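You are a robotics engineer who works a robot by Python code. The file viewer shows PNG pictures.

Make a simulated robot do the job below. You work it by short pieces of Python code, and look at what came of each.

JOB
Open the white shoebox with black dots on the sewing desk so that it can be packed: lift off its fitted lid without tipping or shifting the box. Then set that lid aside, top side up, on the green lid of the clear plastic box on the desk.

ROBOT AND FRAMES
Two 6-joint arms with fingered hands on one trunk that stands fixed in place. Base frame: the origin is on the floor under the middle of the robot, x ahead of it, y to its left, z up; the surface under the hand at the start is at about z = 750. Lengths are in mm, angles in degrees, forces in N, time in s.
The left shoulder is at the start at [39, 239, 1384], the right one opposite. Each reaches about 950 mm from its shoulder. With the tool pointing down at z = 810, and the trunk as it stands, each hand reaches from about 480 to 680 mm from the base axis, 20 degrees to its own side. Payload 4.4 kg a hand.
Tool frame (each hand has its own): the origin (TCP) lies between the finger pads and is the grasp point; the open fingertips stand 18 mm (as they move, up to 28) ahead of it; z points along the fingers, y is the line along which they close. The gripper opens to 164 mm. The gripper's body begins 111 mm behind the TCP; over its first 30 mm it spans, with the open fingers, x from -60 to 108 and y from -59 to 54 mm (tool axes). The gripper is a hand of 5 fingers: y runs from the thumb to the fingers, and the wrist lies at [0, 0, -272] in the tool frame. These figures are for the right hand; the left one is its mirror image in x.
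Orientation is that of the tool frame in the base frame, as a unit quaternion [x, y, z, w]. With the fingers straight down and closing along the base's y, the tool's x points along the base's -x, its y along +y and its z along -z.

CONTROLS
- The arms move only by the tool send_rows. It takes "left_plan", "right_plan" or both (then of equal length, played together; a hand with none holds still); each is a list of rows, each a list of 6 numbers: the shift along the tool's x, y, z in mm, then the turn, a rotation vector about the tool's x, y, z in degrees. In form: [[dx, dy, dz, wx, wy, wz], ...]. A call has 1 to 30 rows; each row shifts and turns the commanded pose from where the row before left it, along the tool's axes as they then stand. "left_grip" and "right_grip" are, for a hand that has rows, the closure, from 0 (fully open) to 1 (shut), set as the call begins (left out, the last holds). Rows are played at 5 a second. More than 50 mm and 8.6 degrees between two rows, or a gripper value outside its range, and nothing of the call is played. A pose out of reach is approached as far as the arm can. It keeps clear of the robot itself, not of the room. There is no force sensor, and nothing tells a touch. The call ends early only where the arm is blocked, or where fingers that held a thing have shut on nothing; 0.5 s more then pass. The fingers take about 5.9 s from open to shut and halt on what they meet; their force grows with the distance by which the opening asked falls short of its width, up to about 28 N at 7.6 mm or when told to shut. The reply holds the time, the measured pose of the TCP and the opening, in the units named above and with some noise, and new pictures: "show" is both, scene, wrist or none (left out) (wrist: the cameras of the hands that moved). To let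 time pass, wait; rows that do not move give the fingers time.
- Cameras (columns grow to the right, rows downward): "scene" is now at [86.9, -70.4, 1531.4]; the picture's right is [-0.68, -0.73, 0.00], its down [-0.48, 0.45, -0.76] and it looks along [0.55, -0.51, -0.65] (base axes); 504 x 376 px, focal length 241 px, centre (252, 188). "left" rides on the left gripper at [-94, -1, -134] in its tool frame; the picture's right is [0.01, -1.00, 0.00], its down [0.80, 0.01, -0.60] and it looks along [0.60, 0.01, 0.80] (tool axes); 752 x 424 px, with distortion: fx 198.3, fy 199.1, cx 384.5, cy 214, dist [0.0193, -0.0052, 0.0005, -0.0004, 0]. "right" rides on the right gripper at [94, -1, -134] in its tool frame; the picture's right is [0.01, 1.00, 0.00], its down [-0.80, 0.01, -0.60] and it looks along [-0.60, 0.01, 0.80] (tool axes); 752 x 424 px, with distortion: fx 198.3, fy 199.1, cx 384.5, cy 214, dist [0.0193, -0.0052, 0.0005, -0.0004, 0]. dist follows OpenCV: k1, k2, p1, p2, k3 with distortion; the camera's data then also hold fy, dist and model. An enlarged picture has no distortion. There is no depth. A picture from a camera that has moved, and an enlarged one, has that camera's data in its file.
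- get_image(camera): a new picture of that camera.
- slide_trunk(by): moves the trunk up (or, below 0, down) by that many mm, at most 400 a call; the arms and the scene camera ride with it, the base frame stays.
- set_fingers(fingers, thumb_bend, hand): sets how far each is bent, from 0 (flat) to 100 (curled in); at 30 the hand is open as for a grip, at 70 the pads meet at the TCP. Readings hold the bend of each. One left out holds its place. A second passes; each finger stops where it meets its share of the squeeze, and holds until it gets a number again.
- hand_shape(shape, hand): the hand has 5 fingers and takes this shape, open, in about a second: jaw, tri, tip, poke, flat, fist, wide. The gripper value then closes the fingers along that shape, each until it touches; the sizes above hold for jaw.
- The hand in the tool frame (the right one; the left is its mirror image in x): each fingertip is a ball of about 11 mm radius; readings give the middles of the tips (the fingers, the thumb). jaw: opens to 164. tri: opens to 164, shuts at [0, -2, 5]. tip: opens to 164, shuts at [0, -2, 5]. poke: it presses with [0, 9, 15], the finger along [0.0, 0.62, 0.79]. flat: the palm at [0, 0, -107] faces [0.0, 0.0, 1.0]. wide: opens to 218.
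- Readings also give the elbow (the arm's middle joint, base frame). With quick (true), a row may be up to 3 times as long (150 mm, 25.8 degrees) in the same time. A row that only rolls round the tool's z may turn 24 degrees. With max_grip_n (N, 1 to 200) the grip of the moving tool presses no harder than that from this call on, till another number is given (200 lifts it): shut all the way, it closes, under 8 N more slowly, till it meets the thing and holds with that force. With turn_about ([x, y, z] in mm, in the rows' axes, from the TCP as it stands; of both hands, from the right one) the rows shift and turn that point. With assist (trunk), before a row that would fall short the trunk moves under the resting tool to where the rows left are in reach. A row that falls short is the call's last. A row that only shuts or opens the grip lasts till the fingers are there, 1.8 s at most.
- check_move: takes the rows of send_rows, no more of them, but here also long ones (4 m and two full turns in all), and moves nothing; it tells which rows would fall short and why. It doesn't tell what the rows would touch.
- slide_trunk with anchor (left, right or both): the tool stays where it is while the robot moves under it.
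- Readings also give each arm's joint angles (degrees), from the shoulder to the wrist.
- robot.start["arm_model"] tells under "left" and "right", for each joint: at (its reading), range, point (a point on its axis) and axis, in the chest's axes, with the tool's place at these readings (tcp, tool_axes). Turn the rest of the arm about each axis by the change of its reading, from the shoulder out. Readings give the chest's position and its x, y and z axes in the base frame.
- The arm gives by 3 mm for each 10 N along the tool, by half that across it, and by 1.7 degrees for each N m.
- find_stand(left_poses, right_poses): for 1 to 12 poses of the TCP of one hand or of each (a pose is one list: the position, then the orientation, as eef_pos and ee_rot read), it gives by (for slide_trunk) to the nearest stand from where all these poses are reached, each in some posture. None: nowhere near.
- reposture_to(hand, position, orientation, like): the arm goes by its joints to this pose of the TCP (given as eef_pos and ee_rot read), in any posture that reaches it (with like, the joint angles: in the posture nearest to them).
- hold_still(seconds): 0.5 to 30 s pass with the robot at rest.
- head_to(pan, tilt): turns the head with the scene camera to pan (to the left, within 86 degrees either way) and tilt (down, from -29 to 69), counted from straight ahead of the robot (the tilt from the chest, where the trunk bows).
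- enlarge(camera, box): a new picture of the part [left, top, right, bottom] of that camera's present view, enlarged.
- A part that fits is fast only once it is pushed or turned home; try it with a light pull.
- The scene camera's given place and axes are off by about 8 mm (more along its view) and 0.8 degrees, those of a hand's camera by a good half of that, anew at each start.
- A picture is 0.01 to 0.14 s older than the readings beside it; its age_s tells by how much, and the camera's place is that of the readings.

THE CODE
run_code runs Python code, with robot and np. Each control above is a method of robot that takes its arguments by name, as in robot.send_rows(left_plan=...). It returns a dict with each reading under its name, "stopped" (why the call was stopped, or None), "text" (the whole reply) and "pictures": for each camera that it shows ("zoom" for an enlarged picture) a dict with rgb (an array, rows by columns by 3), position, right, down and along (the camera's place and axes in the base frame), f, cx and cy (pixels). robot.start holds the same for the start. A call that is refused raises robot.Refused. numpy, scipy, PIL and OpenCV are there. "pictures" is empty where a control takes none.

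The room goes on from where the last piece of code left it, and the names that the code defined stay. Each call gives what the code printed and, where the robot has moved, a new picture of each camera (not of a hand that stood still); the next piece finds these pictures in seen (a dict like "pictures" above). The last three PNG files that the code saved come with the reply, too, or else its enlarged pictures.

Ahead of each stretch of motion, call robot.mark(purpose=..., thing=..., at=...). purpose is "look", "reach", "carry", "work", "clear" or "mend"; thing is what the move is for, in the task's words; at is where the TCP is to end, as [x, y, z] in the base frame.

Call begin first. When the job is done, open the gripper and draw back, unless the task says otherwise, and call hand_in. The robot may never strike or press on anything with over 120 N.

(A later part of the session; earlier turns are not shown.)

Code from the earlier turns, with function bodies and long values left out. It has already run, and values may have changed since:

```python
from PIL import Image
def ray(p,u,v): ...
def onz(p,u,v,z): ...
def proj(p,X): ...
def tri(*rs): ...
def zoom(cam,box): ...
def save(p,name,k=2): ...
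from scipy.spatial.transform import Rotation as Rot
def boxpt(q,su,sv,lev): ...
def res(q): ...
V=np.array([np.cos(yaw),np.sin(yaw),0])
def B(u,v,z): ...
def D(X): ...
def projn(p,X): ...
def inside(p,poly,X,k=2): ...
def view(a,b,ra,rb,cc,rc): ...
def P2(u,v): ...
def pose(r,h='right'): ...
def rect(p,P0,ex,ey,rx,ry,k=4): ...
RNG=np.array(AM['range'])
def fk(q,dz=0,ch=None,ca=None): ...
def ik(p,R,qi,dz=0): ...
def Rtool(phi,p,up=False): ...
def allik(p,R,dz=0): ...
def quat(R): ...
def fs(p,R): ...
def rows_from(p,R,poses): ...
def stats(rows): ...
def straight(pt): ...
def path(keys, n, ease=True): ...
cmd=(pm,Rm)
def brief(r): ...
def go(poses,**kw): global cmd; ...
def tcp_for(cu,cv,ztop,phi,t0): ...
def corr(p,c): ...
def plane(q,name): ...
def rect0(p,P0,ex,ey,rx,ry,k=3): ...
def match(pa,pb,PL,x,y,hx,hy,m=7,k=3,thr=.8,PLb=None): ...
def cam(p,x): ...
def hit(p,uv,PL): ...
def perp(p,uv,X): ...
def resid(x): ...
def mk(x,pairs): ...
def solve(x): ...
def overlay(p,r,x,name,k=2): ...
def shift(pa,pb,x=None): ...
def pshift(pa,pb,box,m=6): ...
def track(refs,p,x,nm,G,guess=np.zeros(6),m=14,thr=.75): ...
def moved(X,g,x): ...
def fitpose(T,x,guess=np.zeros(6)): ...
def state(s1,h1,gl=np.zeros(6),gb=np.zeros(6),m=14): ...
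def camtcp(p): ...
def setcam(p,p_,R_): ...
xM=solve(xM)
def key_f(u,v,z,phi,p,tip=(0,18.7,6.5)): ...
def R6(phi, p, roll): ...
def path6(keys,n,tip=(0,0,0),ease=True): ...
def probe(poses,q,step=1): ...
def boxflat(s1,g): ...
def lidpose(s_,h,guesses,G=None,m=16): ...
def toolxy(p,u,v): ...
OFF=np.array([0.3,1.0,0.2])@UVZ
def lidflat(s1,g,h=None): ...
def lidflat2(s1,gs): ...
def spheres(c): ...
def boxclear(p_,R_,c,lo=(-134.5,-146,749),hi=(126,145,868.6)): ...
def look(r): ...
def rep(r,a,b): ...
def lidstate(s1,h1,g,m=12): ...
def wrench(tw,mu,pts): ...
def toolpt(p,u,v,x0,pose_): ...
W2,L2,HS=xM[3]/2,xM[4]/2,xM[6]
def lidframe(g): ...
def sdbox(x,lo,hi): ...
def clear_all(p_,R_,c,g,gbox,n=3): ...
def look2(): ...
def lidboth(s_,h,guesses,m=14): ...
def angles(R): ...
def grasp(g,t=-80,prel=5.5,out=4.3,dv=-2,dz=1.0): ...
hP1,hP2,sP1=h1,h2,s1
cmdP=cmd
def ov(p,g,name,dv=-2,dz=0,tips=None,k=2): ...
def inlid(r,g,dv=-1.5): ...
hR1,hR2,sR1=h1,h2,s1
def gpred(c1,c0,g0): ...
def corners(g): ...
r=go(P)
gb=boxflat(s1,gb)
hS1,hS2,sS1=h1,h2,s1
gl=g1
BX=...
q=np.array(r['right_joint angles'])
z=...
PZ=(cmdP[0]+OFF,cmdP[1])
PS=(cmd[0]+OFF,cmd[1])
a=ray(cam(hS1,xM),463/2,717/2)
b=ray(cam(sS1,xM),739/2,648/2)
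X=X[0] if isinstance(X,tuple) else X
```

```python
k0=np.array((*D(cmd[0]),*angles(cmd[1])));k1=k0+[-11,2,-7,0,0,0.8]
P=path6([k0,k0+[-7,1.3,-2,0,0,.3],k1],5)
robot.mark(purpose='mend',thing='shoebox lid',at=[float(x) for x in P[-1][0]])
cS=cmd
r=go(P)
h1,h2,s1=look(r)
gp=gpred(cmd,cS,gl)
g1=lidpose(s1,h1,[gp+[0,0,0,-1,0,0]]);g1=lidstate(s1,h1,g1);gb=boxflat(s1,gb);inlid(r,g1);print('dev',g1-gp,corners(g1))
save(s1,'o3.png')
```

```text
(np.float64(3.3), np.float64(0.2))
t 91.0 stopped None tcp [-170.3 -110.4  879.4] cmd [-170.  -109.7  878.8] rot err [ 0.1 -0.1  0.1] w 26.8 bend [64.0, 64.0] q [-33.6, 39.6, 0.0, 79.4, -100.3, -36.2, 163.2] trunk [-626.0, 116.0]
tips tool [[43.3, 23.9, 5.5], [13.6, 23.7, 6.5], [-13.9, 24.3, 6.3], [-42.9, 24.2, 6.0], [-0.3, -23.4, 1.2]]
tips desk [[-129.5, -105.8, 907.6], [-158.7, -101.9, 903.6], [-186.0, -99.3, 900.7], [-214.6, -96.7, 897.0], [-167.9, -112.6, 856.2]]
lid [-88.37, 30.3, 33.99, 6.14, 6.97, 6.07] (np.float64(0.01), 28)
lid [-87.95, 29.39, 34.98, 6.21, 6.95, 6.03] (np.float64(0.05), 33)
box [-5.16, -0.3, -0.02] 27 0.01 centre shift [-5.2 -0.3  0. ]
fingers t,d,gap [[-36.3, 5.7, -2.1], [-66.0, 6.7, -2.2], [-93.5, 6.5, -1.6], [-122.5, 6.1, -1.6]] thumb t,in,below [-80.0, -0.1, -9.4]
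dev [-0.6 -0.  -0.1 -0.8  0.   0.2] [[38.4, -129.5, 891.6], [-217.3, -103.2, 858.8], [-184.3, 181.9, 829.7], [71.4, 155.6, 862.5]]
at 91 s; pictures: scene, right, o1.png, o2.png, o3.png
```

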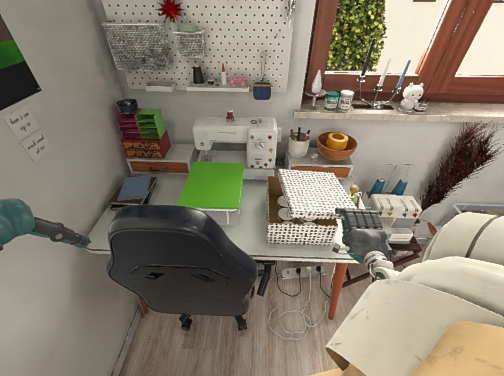

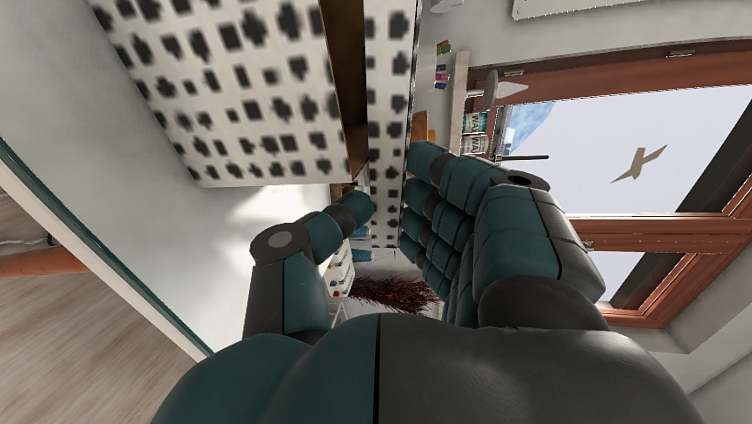

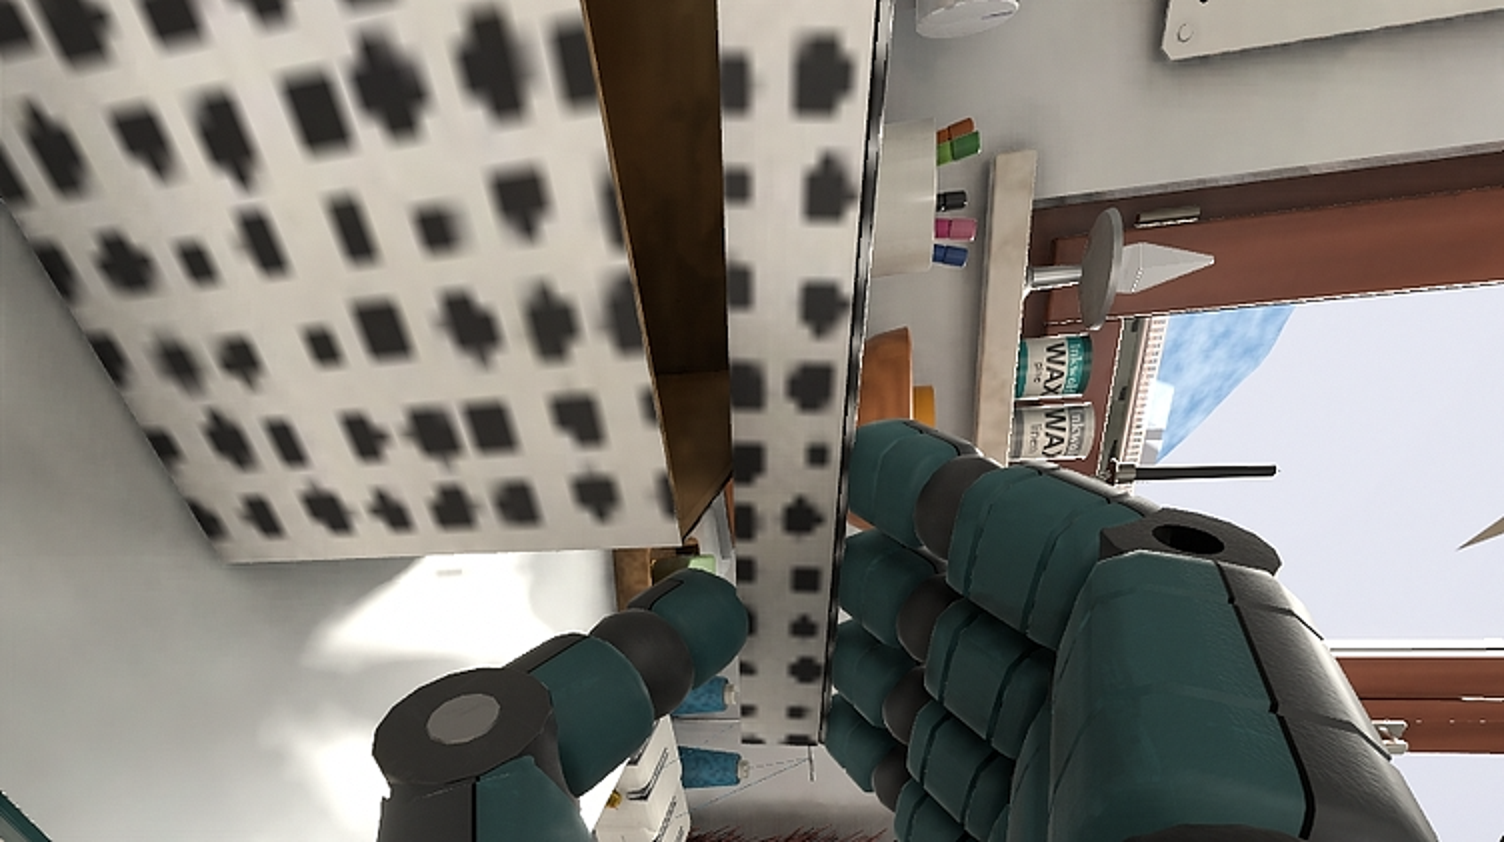

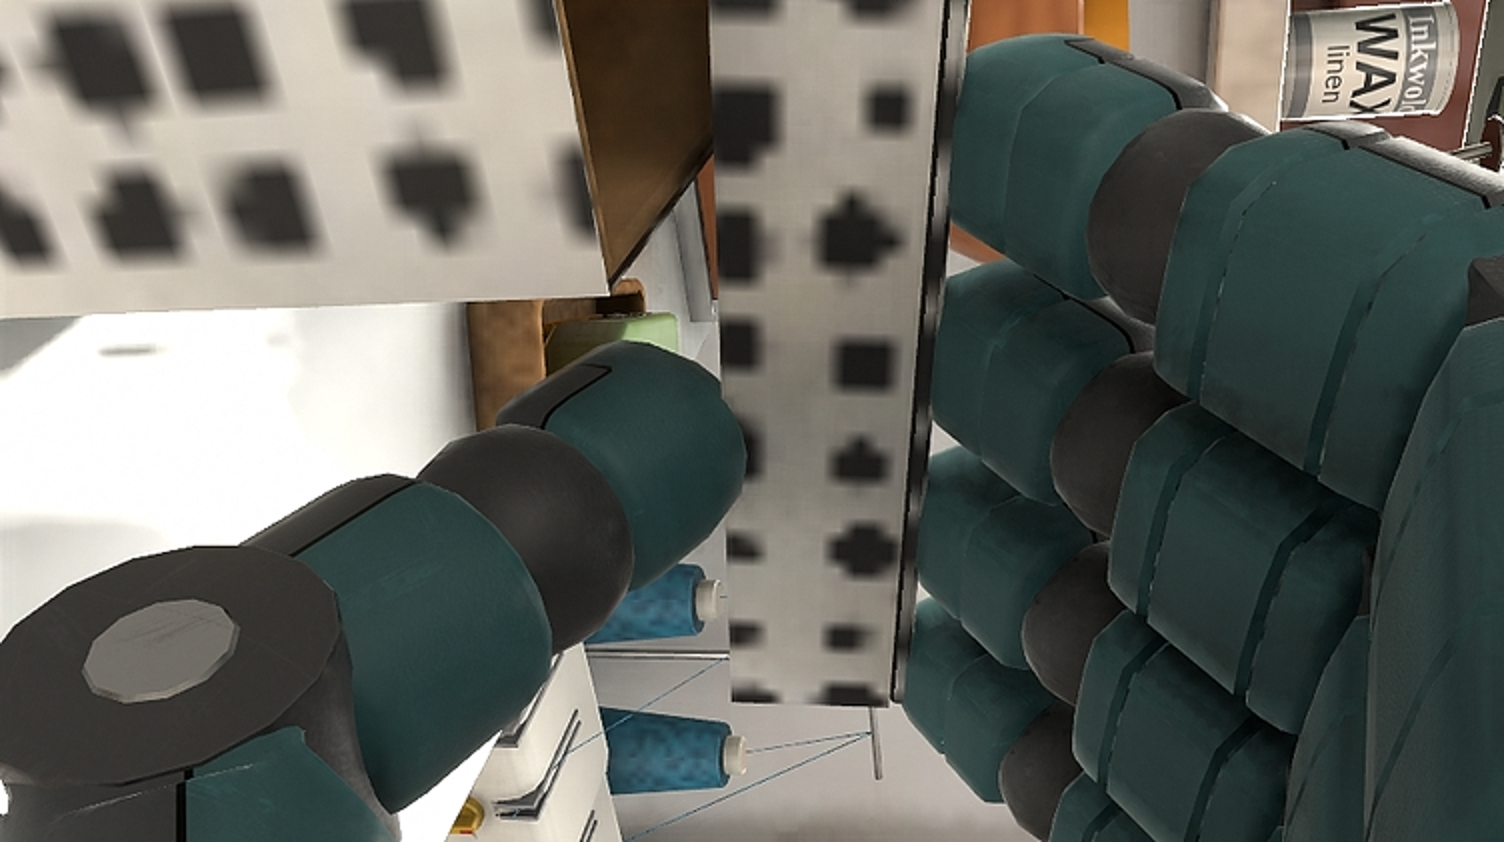

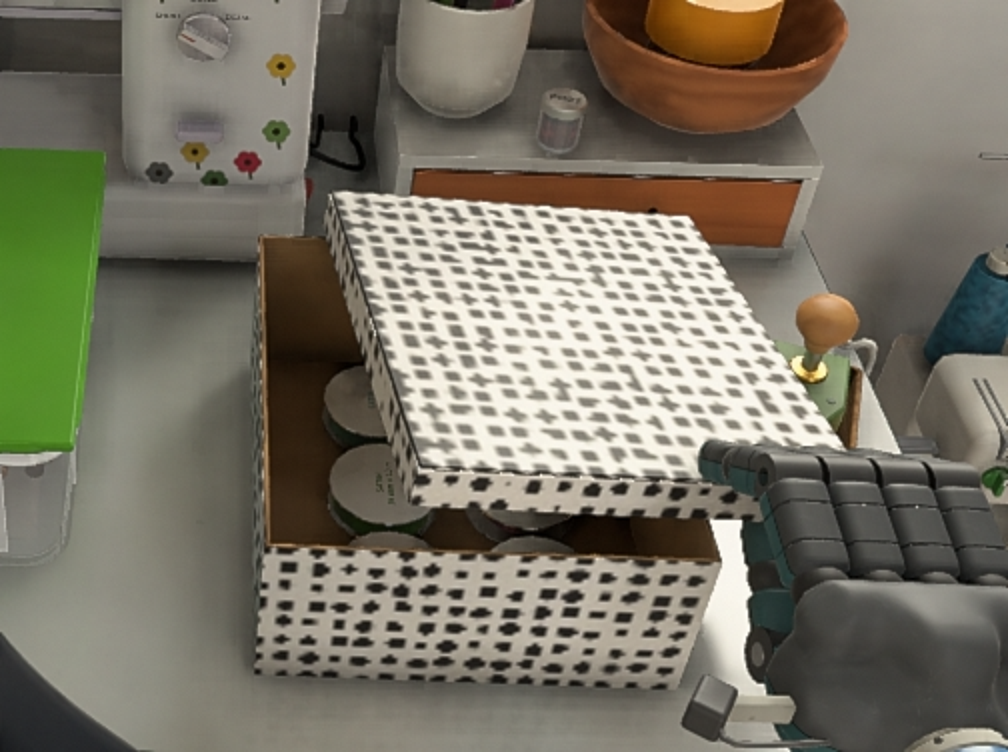

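```python
gl=g1
gr=np.array([-88.5,29.8,30.1,5.3,7.4,6.0]);print(corners(gr))
o,M=lidframe(gr);o=o-1*V
pD=o+np.array([-78.5,-L2+45,-1.1])@M;aD=(6.5,5.0,7.6);print(D(pD))
k0=np.array((*D(cmd[0]),*angles(cmd[1])));kD=np.array((*D(pD-OFF),*aD))
km=k0+[0,1,1,0,0,0]
P=path6([k0,km],4)+path6([km,(km+kD)/2+[0,0,-.5,0,0,0],kD],8)
for i,(p_,R_) in enumerate(P):
    c=max(.56,.835-(i+1)*.2/5.9);hh=(164*(1-c)+25.5)/2
    th=M@(p_+OFF+R_@[0,-hh-1.6,3]-o)+[0,L2,HS+14.2];f=M@(p_+OFF+R_@[0,hh-1.6,6.5]-o)+[0,L2,-11.3]
    print(i,round(c,2),'thumb',th,'finger',f,'PIP edge',D(p_+OFF+R_@[16.4,-72-16,-57]),'tip edge',D(p_+OFF+R_@[14.2,-hh-1.6,3]),clear_all(p_+OFF,R_,c,gr,gb,2))
q=probe(P,np.array(r['right_joint angles']),4)
print('cam',D(pD+R6(*aD)@[94,0,-120]),'palm',D(pD+R6(*aD)@[64,-30,-107]))
```

```text
[[37.9, -128.6, 887.6], [-217.5, -102.3, 853.0], [-184.8, 183.2, 828.6], [70.7, 156.9, 863.2]]
[-165.4  -61.2  883. ]
0 0.8 thumb [-78.7  -0.4   2.9] finger [-78.2   5.8   6.9] PIP edge [-150.6 -178.9  802.1] tip edge [-152.  -111.4  850.4] [('thumb-lid', -2.7), ('f-lid', 6.3)]
1 0.77 thumb [-78.7  -0.2   0.4] finger [-78.1   6.2  10. ] PIP edge [-150.6 -178.6  802.5] tip edge [-151.7 -111.5  848. ] [('thumb-lid', -0.3), ('f-lid', 9.5)]
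2 0.73 thumb [-78.7  -0.1  -2. ] finger [-78.1   6.6  13.1] PIP edge [-150.6 -178.3  802.8] tip edge [-151.4 -111.6  845.6] [('thumb-lid', 2.1), ('f-lid', 12.6)]
3 0.7 thumb [-78.8  -0.   -4.6] finger [-78.1   6.9  16.1] PIP edge [-150.6 -178.1  803. ] tip edge [-151.1 -111.8  843.1] [('thumb-lid', 4.7), ('tDIP-box', 14.9)]
4 0.67 thumb [-78.8   3.1  -7. ] finger [-78.1  10.1  19.2] PIP edge [-150.2 -174.7  802.8] tip edge [-150.5 -108.9  840.4] [('thumb-lid', 7.1), ('tDIP-box', 14.3)]
5 0.63 thumb [-78.8   8.7  -9.1] finger [-78.1  15.4  22.7] PIP edge [-149.6 -168.9  802.7] tip edge [-149.6 -103.6  837.8] [('thumb-lid', 9.2), ('tDIP-box', 13.4)]
6 0.6 thumb [-78.8  15.8 -11. ] finger [-78.2  22.2  26.4] PIP edge [-148.7 -161.4  802.6] tip edge [-148.6  -96.7  835.4] [('thumb-lid', 11.1), ('tDIP-box', 12.4)]
7 0.56 thumb [-78.8  23.8 -12.6] finger [-78.3  29.6  30.4] PIP edge [-147.8 -153.1  802.6] tip edge [-147.4  -89.   833.1] [('tDIP-box', 11.2), ('tPIP-box', 11.6)]
8 0.56 thumb [-78.7  31.8 -11.8] finger [-78.3  36.9  31.9] PIP edge [-146.9 -144.8  802.7] tip edge [-146.6  -81.   833.3] [('tPIP-box', 9.5), ('tDIP-box', 10.4)]
9 0.56 thumb [-78.7  39.  -10.5] finger [-78.4  43.5  33.2] PIP edge [-146.  -137.4  802.9] tip edge [-145.9  -73.7  833.9] [('tPIP-box', 8.8), ('tDIP-box', 9.6)]
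10 0.56 thumb [-78.6  44.6  -9.5] finger [-78.4  48.6  34.2] PIP edge [-145.4 -131.6  803.1] tip edge [-145.3  -68.1  834.5] [('tPIP-box', 8.1), ('tDIP-box', 9.1)]
11 0.56 thumb [-78.6  47.9  -8.9] finger [-78.4  51.6  34.8] PIP edge [-145.  -128.2  803.2] tip edge [-145.   -64.8  834.8] [('tPIP-box', 7.8), ('tDIP-box', 8.7)]
tcp [-170.  -108.7  879.8] q [ -32.7   39.5   78.3 -100.8  -35.6  163.7] 0.0 chair [248, 366, 290] low finger [-221.8  -84.1  965.1] PIP [-169.8 -170.5  827.9]
tcp [-167.9  -85.4  880.8] q [ -29.2   39.9   74.1 -102.9  -35.6  166.4] 0.0 chair [251, 360, 291] low finger [-220.2  -62.8  966.2] PIP [-167.2 -146.1  827.6]
tcp [-165.7  -62.2  882.8] q [ -25.5   40.4   69.7 -105.3  -35.7  169.4] 0.0 chair [255, 356, 293] low finger [-218.7  -41.6  968.4] PIP [-164.5 -121.7  828.3]
cam [ -86.3 -189.5  905.8] palm [-110.7 -176.6  871.1]
at 91 s; pictures: none, as the robot has not moved
```

```python
aD=(6.5,5.8,7.6);kD=np.array((*D(pD-OFF),*aD))
P=path6([k0,km],4)+path6([km,(km+kD)/2+[0,0,-.5,0,0,0],kD],7)
robot.mark(purpose='reach',thing='shoebox lid',at=[float(x) for x in pD])
r=go(P,right_grip=0.58)
h1,h2,s1=look(r)
g1=lidpose(s1,h1,[gr]);g1=lidstate(s1,h1,g1);gb=boxflat(s1,gb);inlid(r,g1);print('dev',g1-gr,corners(g1))
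```

```text
(np.float64(9.0), np.float64(0.3))
t 94.9 stopped None tcp [-166.2  -60.3  884.2] cmd [-165.7  -62.2  882.8] rot err [ 0.1 -0.1 -0.1] w 68.9 bend [53.0, 53.0] q [-27.0, 41.3, 0.0, 72.2, -102.3, -35.1, 167.0] trunk [-626.0, 116.0]
tips tool [[42.1, 45.7, 7.2], [14.2, 45.6, 6.9], [-14.3, 46.1, 6.2], [-43.3, 45.7, 6.5], [0.0, -49.5, 2.7]]
tips desk [[-129.2, -52.0, 934.0], [-156.8, -49.6, 930.3], [-185.0, -47.4, 927.2], [-213.6, -44.3, 923.0], [-160.0, -63.3, 835.1]]
lid [-88.59, 31.14, 29.15, 5.41, 7.51, 6.2] (np.float64(0.01), 24)
lid [-88.4, 31.07, 29.34, 5.45, 7.48, 6.16] (np.float64(0.04), 28)
box [-5.21, -0.24, -0.02] 25 0.01 centre shift [-5.3 -0.2  0. ]
fingers t,d,gap [[-36.3, 52.0, 34.0], [-64.2, 51.6, 34.0], [-92.7, 50.7, 34.6], [-121.7, 50.8, 34.3]] thumb t,in,below [-78.7, 46.0, -21.3]
dev [ 0.1  1.3 -0.8  0.1  0.1  0.2] [[38.0, -127.8, 887.1], [-217.3, -100.8, 852.1], [-183.7, 184.6, 827.0], [71.6, 157.6, 862.0]]
at 95 s; pictures: scene, right, o1.png, o2.png, o3.png
```

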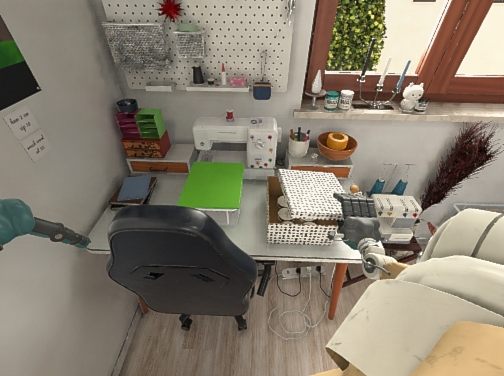

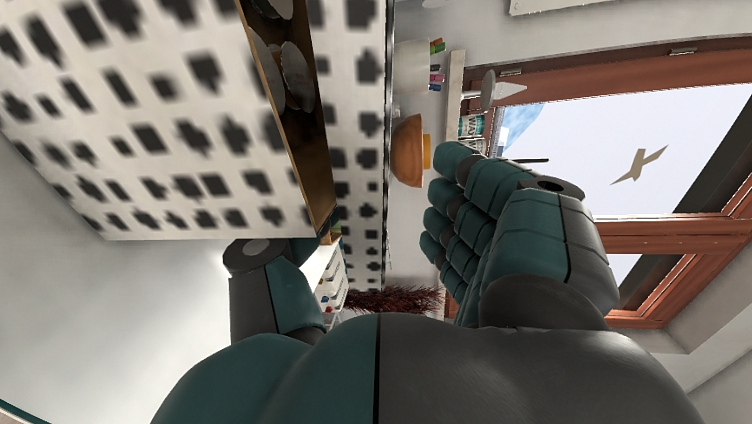

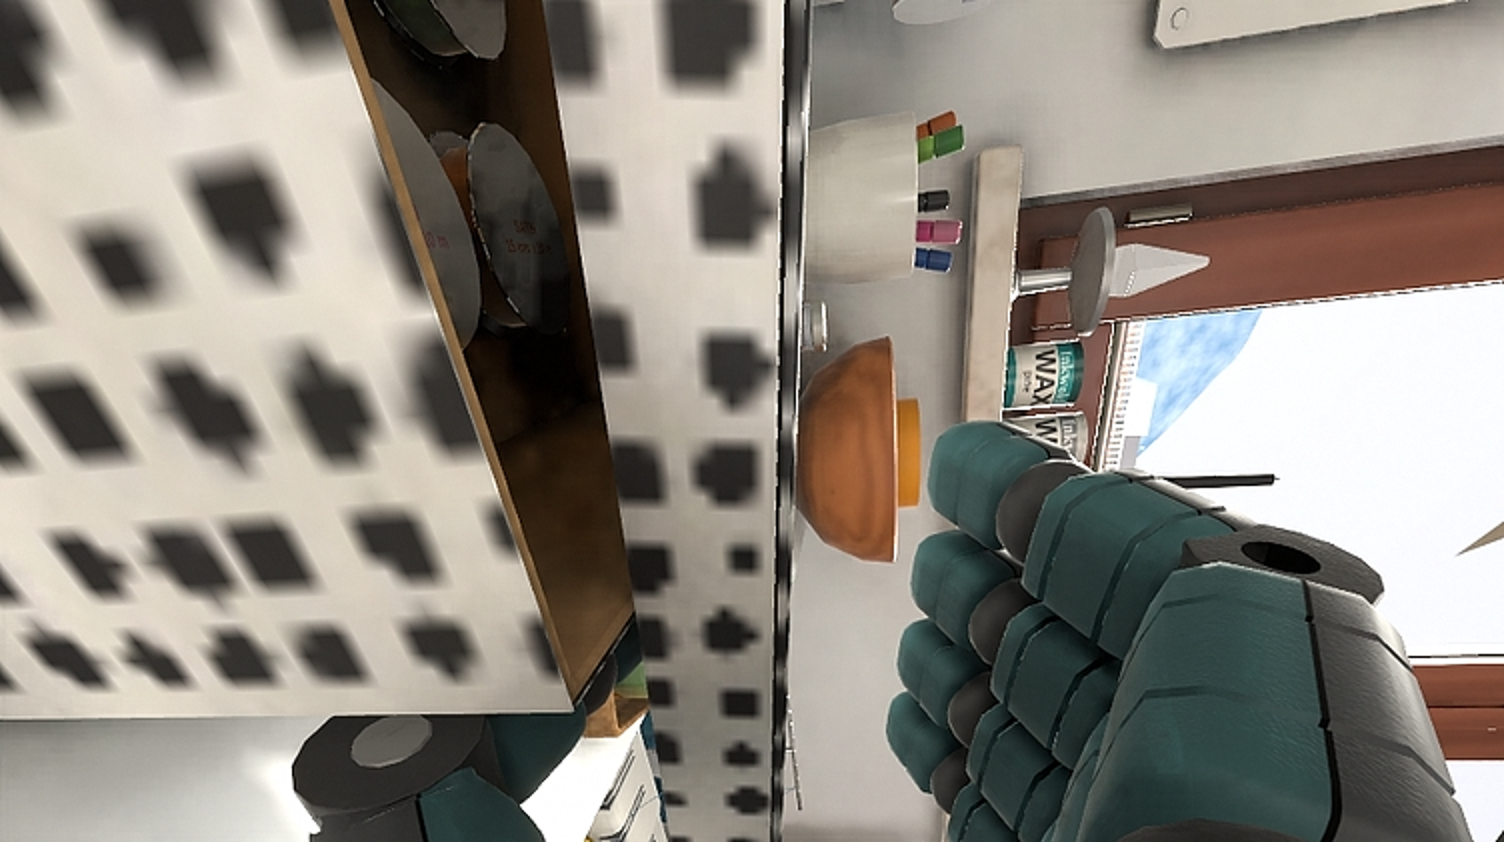

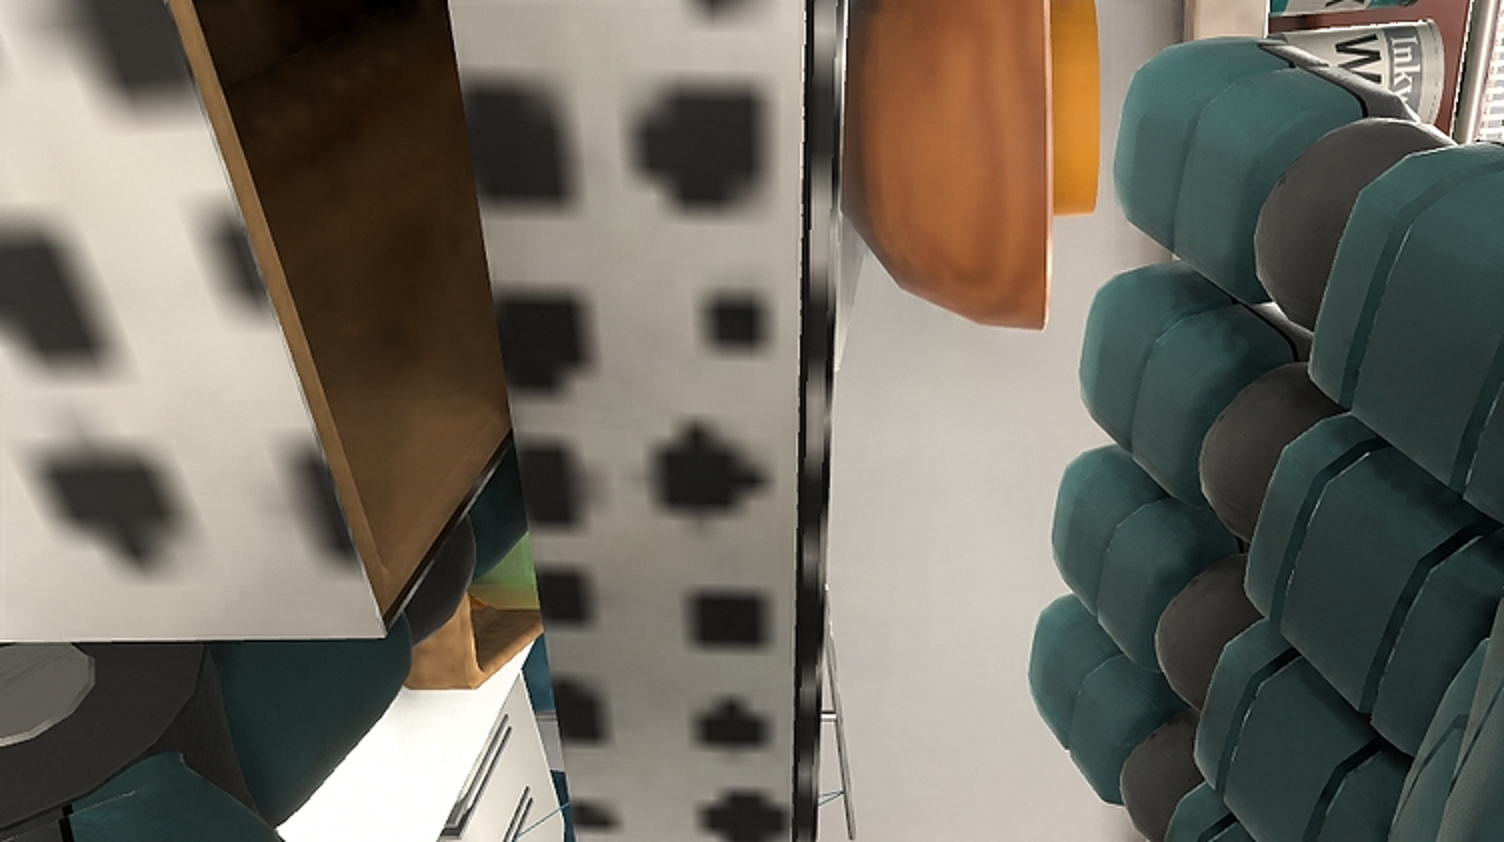

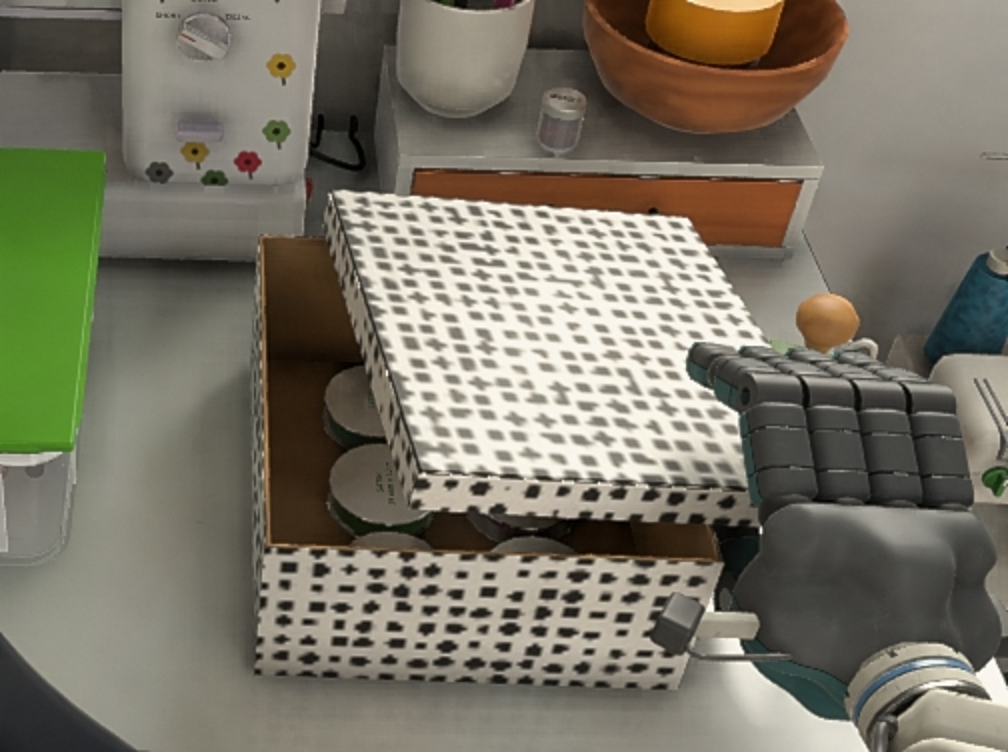

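```python
gl=g1;hT1,hT2,sT1=h1,h2,s1
k0=np.array((*D(cmd[0]),*angles(cmd[1])))
P=path6([k0,k0+[0,0,2,0,0,0]],13)
robot.mark(purpose='reach',thing='shoebox lid',at=[float(x) for x in P[-1][0]])
r=go(P,right_grip=1.0)
h1,h2,s1=look(r)
g1=lidpose(s1,h1,[gl]);g1=lidstate(s1,h1,g1);gb=boxflat(s1,gb);inlid(r,g1);print('dev',g1-gl,corners(g1))
```

```text
(np.float64(0.2), np.float64(0.0))
t 100.2 stopped None tcp [-166.7  -62.   885.7] cmd [-165.7  -62.2  884.8] rot err [-0.3 -0.2  0. ] w 0.0 bend [71.0, 69.0] q [-27.1, 41.3, 0.0, 72.5, -102.0, -35.4, 166.9] trunk [-626.0, 116.0]
tips tool [[43.1, 8.0, 6.1], [14.1, 8.0, 5.6], [-13.8, 8.1, 5.4], [-42.5, 8.4, 5.7], [0.4, -15.0, 1.7]]
tips desk [[-124.4, -59.3, 898.7], [-153.1, -57.0, 894.9], [-180.7, -54.5, 891.4], [-209.0, -51.4, 887.8], [-164.3, -62.0, 870.8]]
lid [-88.93, 30.09, 29.98, 5.64, 7.54, 6.04] (np.float64(0.01), 26)
lid [-88.7, 29.77, 30.43, 5.68, 7.5, 6.0] (np.float64(0.04), 30)
box [-5.11, -0.32, -0.02] 25 0.01 centre shift [-5.2 -0.3  0. ]
fingers t,d,gap [[-35.0, 51.7, -2.5], [-64.0, 51.1, -2.4], [-91.9, 50.9, -2.2], [-120.6, 51.1, -1.7]] thumb t,in,below [-77.8, 47.0, 14.4]
dev [-0.3 -1.3  1.1  0.2  0.  -0.2] [[37.7, -128.8, 888.3], [-217.7, -102.6, 853.1], [-184.8, 182.7, 826.8], [70.6, 156.5, 861.9]]
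at 100 s; pictures: scene, right, o1.png, o2.png, o3.png
```

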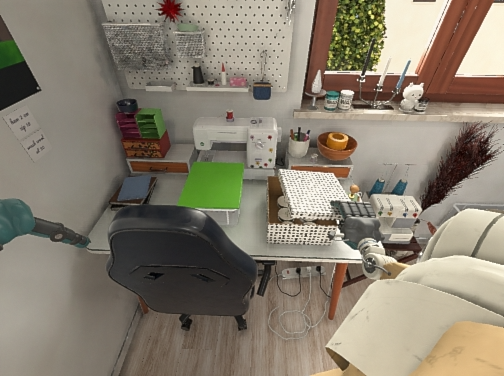

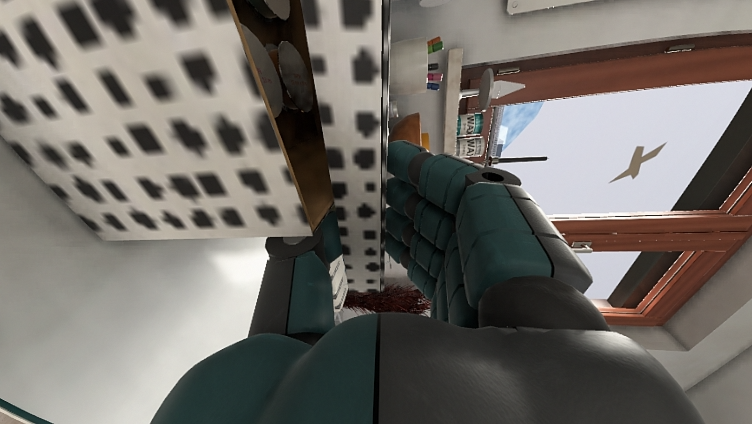

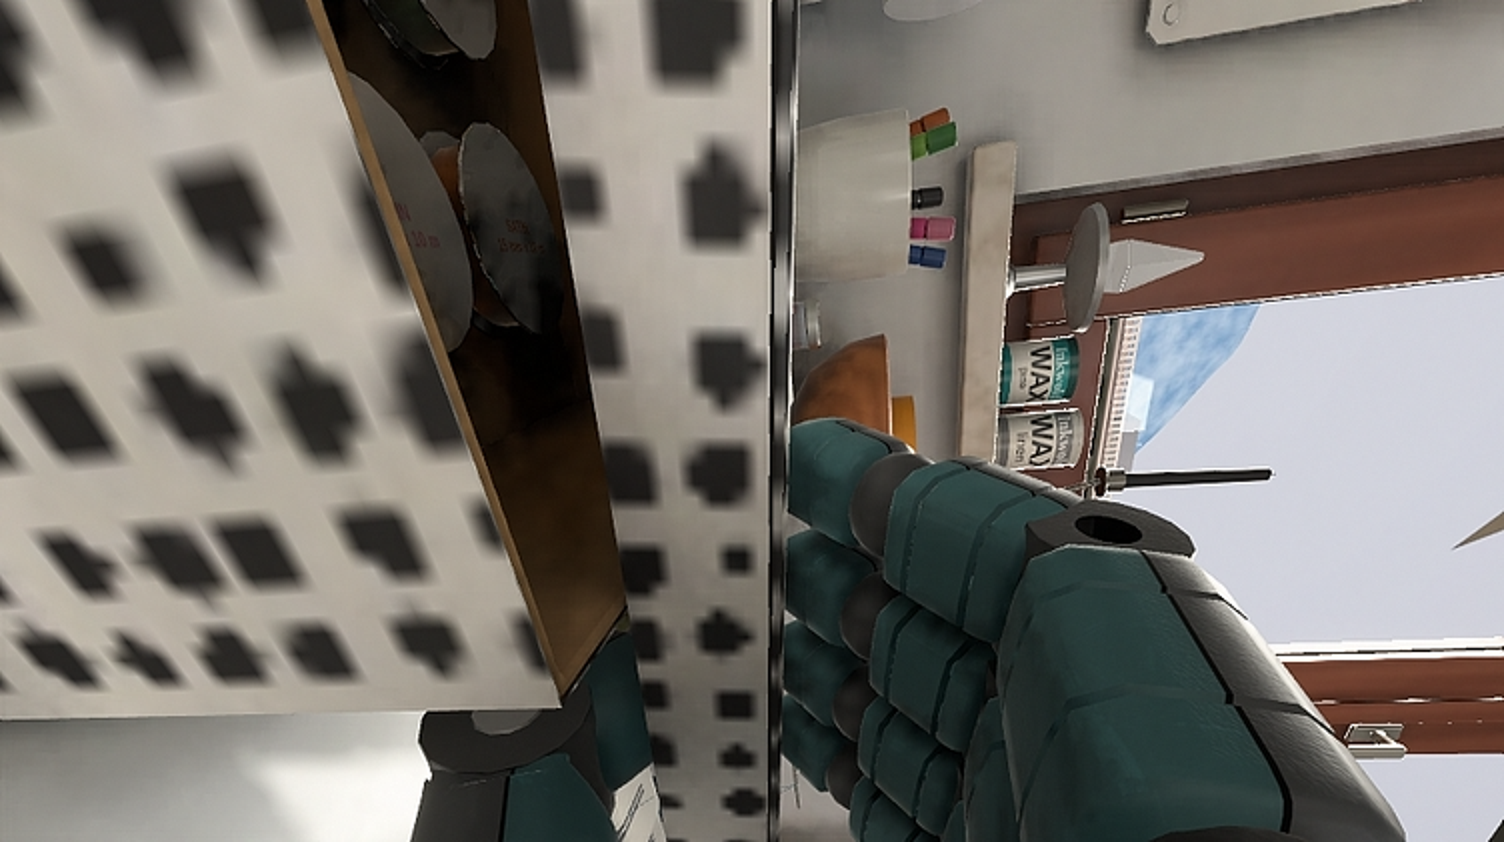

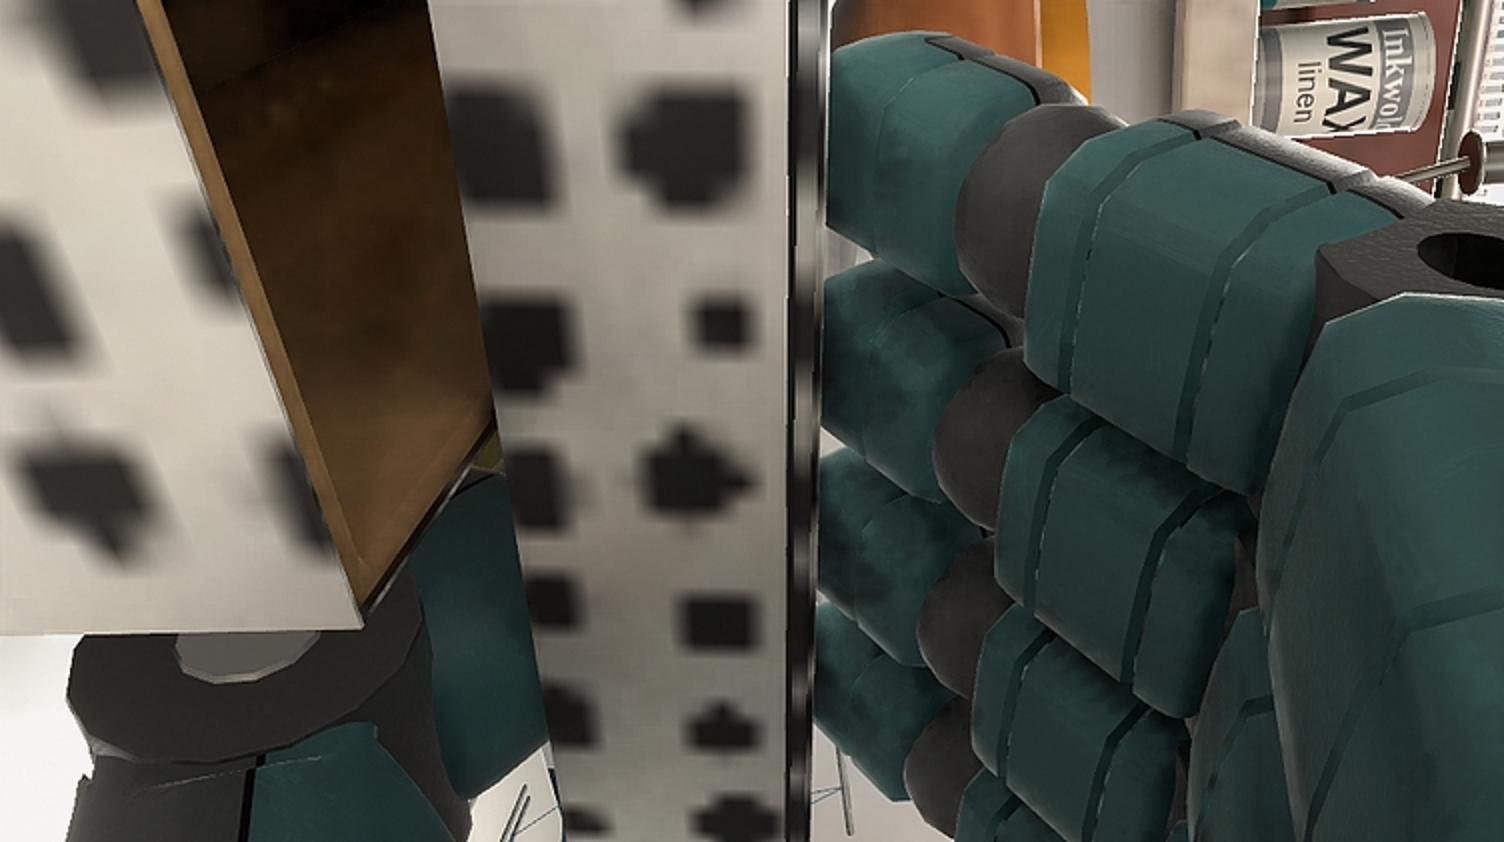

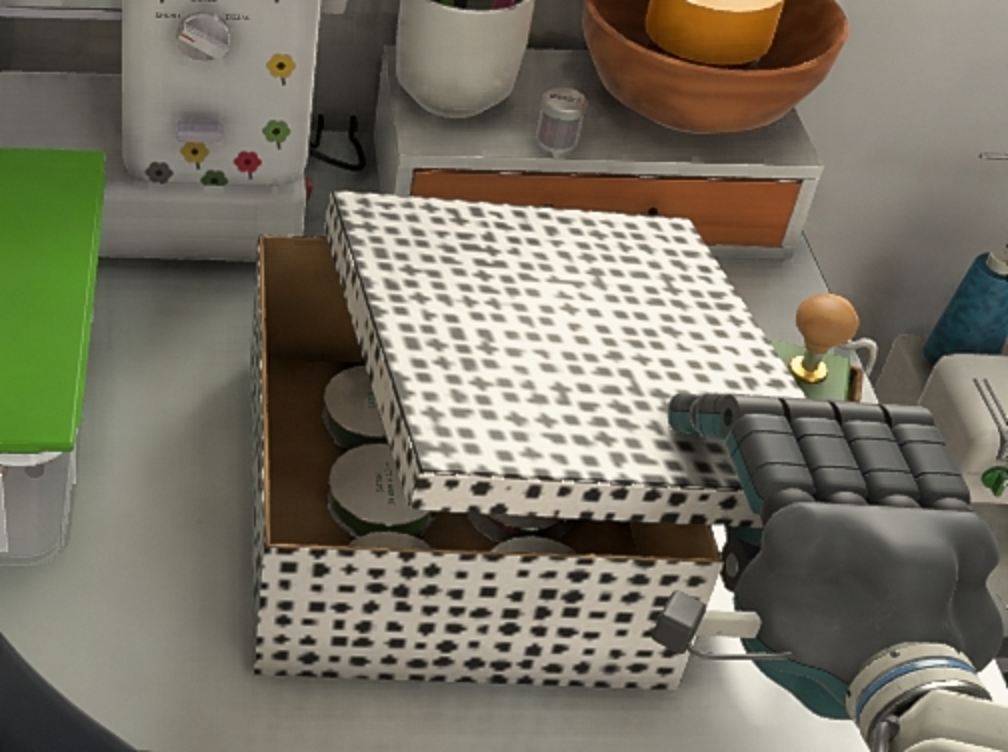

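```python
gl=g1;cmdU=cmd;glU=gl.copy();hU1,hU2,sU1=h1,h2,s1
o,M=lidframe(gl);BL=moved(boxpt(xM[:9],1,1,'s'),gl,xM);RL=M[[0,2,1]].T
print(np.linalg.det(RL),angles(RL));rel=RL.T@(cmd[0]-BL);print(rel)
a0=np.array(angles(RL));keys=[]
for s_ in np.linspace(0,1,5):
    th=a0[1]+(21-a0[1])*s_;ro=a0[2]*max(0,1-s_*1.33)
    keys.append((*D(BL+3*s_*V+R6(a0[0],th,ro)@rel),6.5,5.8-8.8*s_,7.6*max(0,1-s_*1.33)))
print(np.array(keys))
P=path6(keys,13);q=probe(P,np.array(r['right_joint angles']),3)
robot.mark(purpose='carry',thing='shoebox lid',at=[float(x) for x in P[-1][0]])
r=go(P)
h1=zoom('right',[200,0,520,320]);setcam(h1,cmd[0]+OFF,cmd[1]);s1=zoom('scene',[245,130,385,255]);s1['cam']='s';save(h1,'o1.png');save(s1,'o3.png')
def gdroop(c,d):
    return gpred((c[0],c[1]@Rot.from_rotvec([np.radians(d),0,0]).as_matrix()),cmdU,glU)
print(gdroop(cmd,0),gdroop(cmd,20))
g1=lidpose(s1,h1,[gdroop(cmd,d) for d in(8,11,14,17,20,23)]);gb=boxflat(s1,gb);inlid(r,g1);print(corners(g1))
```

```text
1.0 (6.576041065872239, 5.23473246854145, 7.828931982320972)
[-207.8   29.  -245.5]
[[-165.7  -62.2  884.8    6.5    5.8    7.6]
 [-165.1  -57.9  911.     6.5    3.6    5.1]
 [-163.7  -51.1  936.6    6.5    1.4    2.5]
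 [-161.7  -42.1  961.6    6.5   -0.8    0. ]
 [-160.8  -34.   977.     6.5   -3.     0. ]]
tcp [-165.4  -59.9  900.6] q [ -27.1   42.1   73.2 -100.9  -35.8  164.7] 0.0 chair [259, 357, 295] low finger [-216.1  -40.2  987.7] PIP [-165.7 -118.7  845.3]
tcp [-164.3  -53.8  927.5] q [-28.3  44.1  76.2 -97.7 -37.5 160. ] 0.0 chair [263, 357, 297] low finger [-211.3  -38.  1017.4] PIP [-167.1 -110.1  869.7]
tcp [-162.1  -44.7  955.3] q [-28.9  46.3  78.7 -94.7 -39.2 155.1] 0.0 chair [268, 357, 301] low finger [-204.6  -33.1 1048.1] PIP [-167.9  -98.3  895.1]
tcp [-160.9  -35.7  974.1] q [-28.4  47.5  78.8 -94.5 -40.8 155.1] 0.0 chair [274, 358, 305] low finger [-203.3  -28.  1067.3] PIP [-166.7  -86.7  911.8]
tcp [-160.8  -34.   977. ] q [-28.2  47.7  78.7 -94.7 -41.2 155.3] 0.0 chair [275, 358, 306] low finger [-203.3  -27.  1070.3] PIP [-166.6  -84.5  914.3]
(np.float64(10.1), np.float64(1.4))
t 103.4 stopped None tcp [-162.3  -32.8  977.8] cmd [-160.8  -34.   977. ] rot err [ 0.4  0.1 -0.2] w 0.3 bend [71.0, 69.0] q [-29.5, 48.5, 0.0, 80.2, -93.4, -41.6, 154.6] trunk [-626.0, 116.0]
tips tool [[43.1, 8.0, 6.1], [14.1, 8.0, 5.6], [-13.8, 8.1, 5.4], [-42.5, 8.4, 5.7], [0.3, -14.1, 2.6]]
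tips desk [[-118.8, -32.1, 985.9], [-147.7, -29.3, 986.0], [-175.5, -26.3, 986.2], [-203.9, -22.7, 986.6], [-161.7, -29.7, 963.8]]
[-83.3  56.9 105.6  -3.5   0.4   6.5] [-83.2  58.4 120.9  16.4  -0.7   6.4]
lid [-83.83, 58.38, 118.28, 11.97, -0.77, 6.7] (np.float64(0.02), 26)
box [-5.14, -0.25, -0.03] 27 0.02 centre shift [-5.2 -0.2  0. ]
fingers t,d,gap [[-34.6, 48.7, -2.0], [-63.6, 48.0, -2.2], [-91.5, 47.5, -2.2], [-120.2, 47.5, -1.9]] thumb t,in,below [-77.4, 50.7, 15.3]
[[39.3, -105.6, 958.7], [-218.0, -74.3, 958.8], [-183.9, 205.8, 898.9], [73.3, 174.5, 898.8]]
at 103 s; pictures: scene, right, o1.png, o3.png
```

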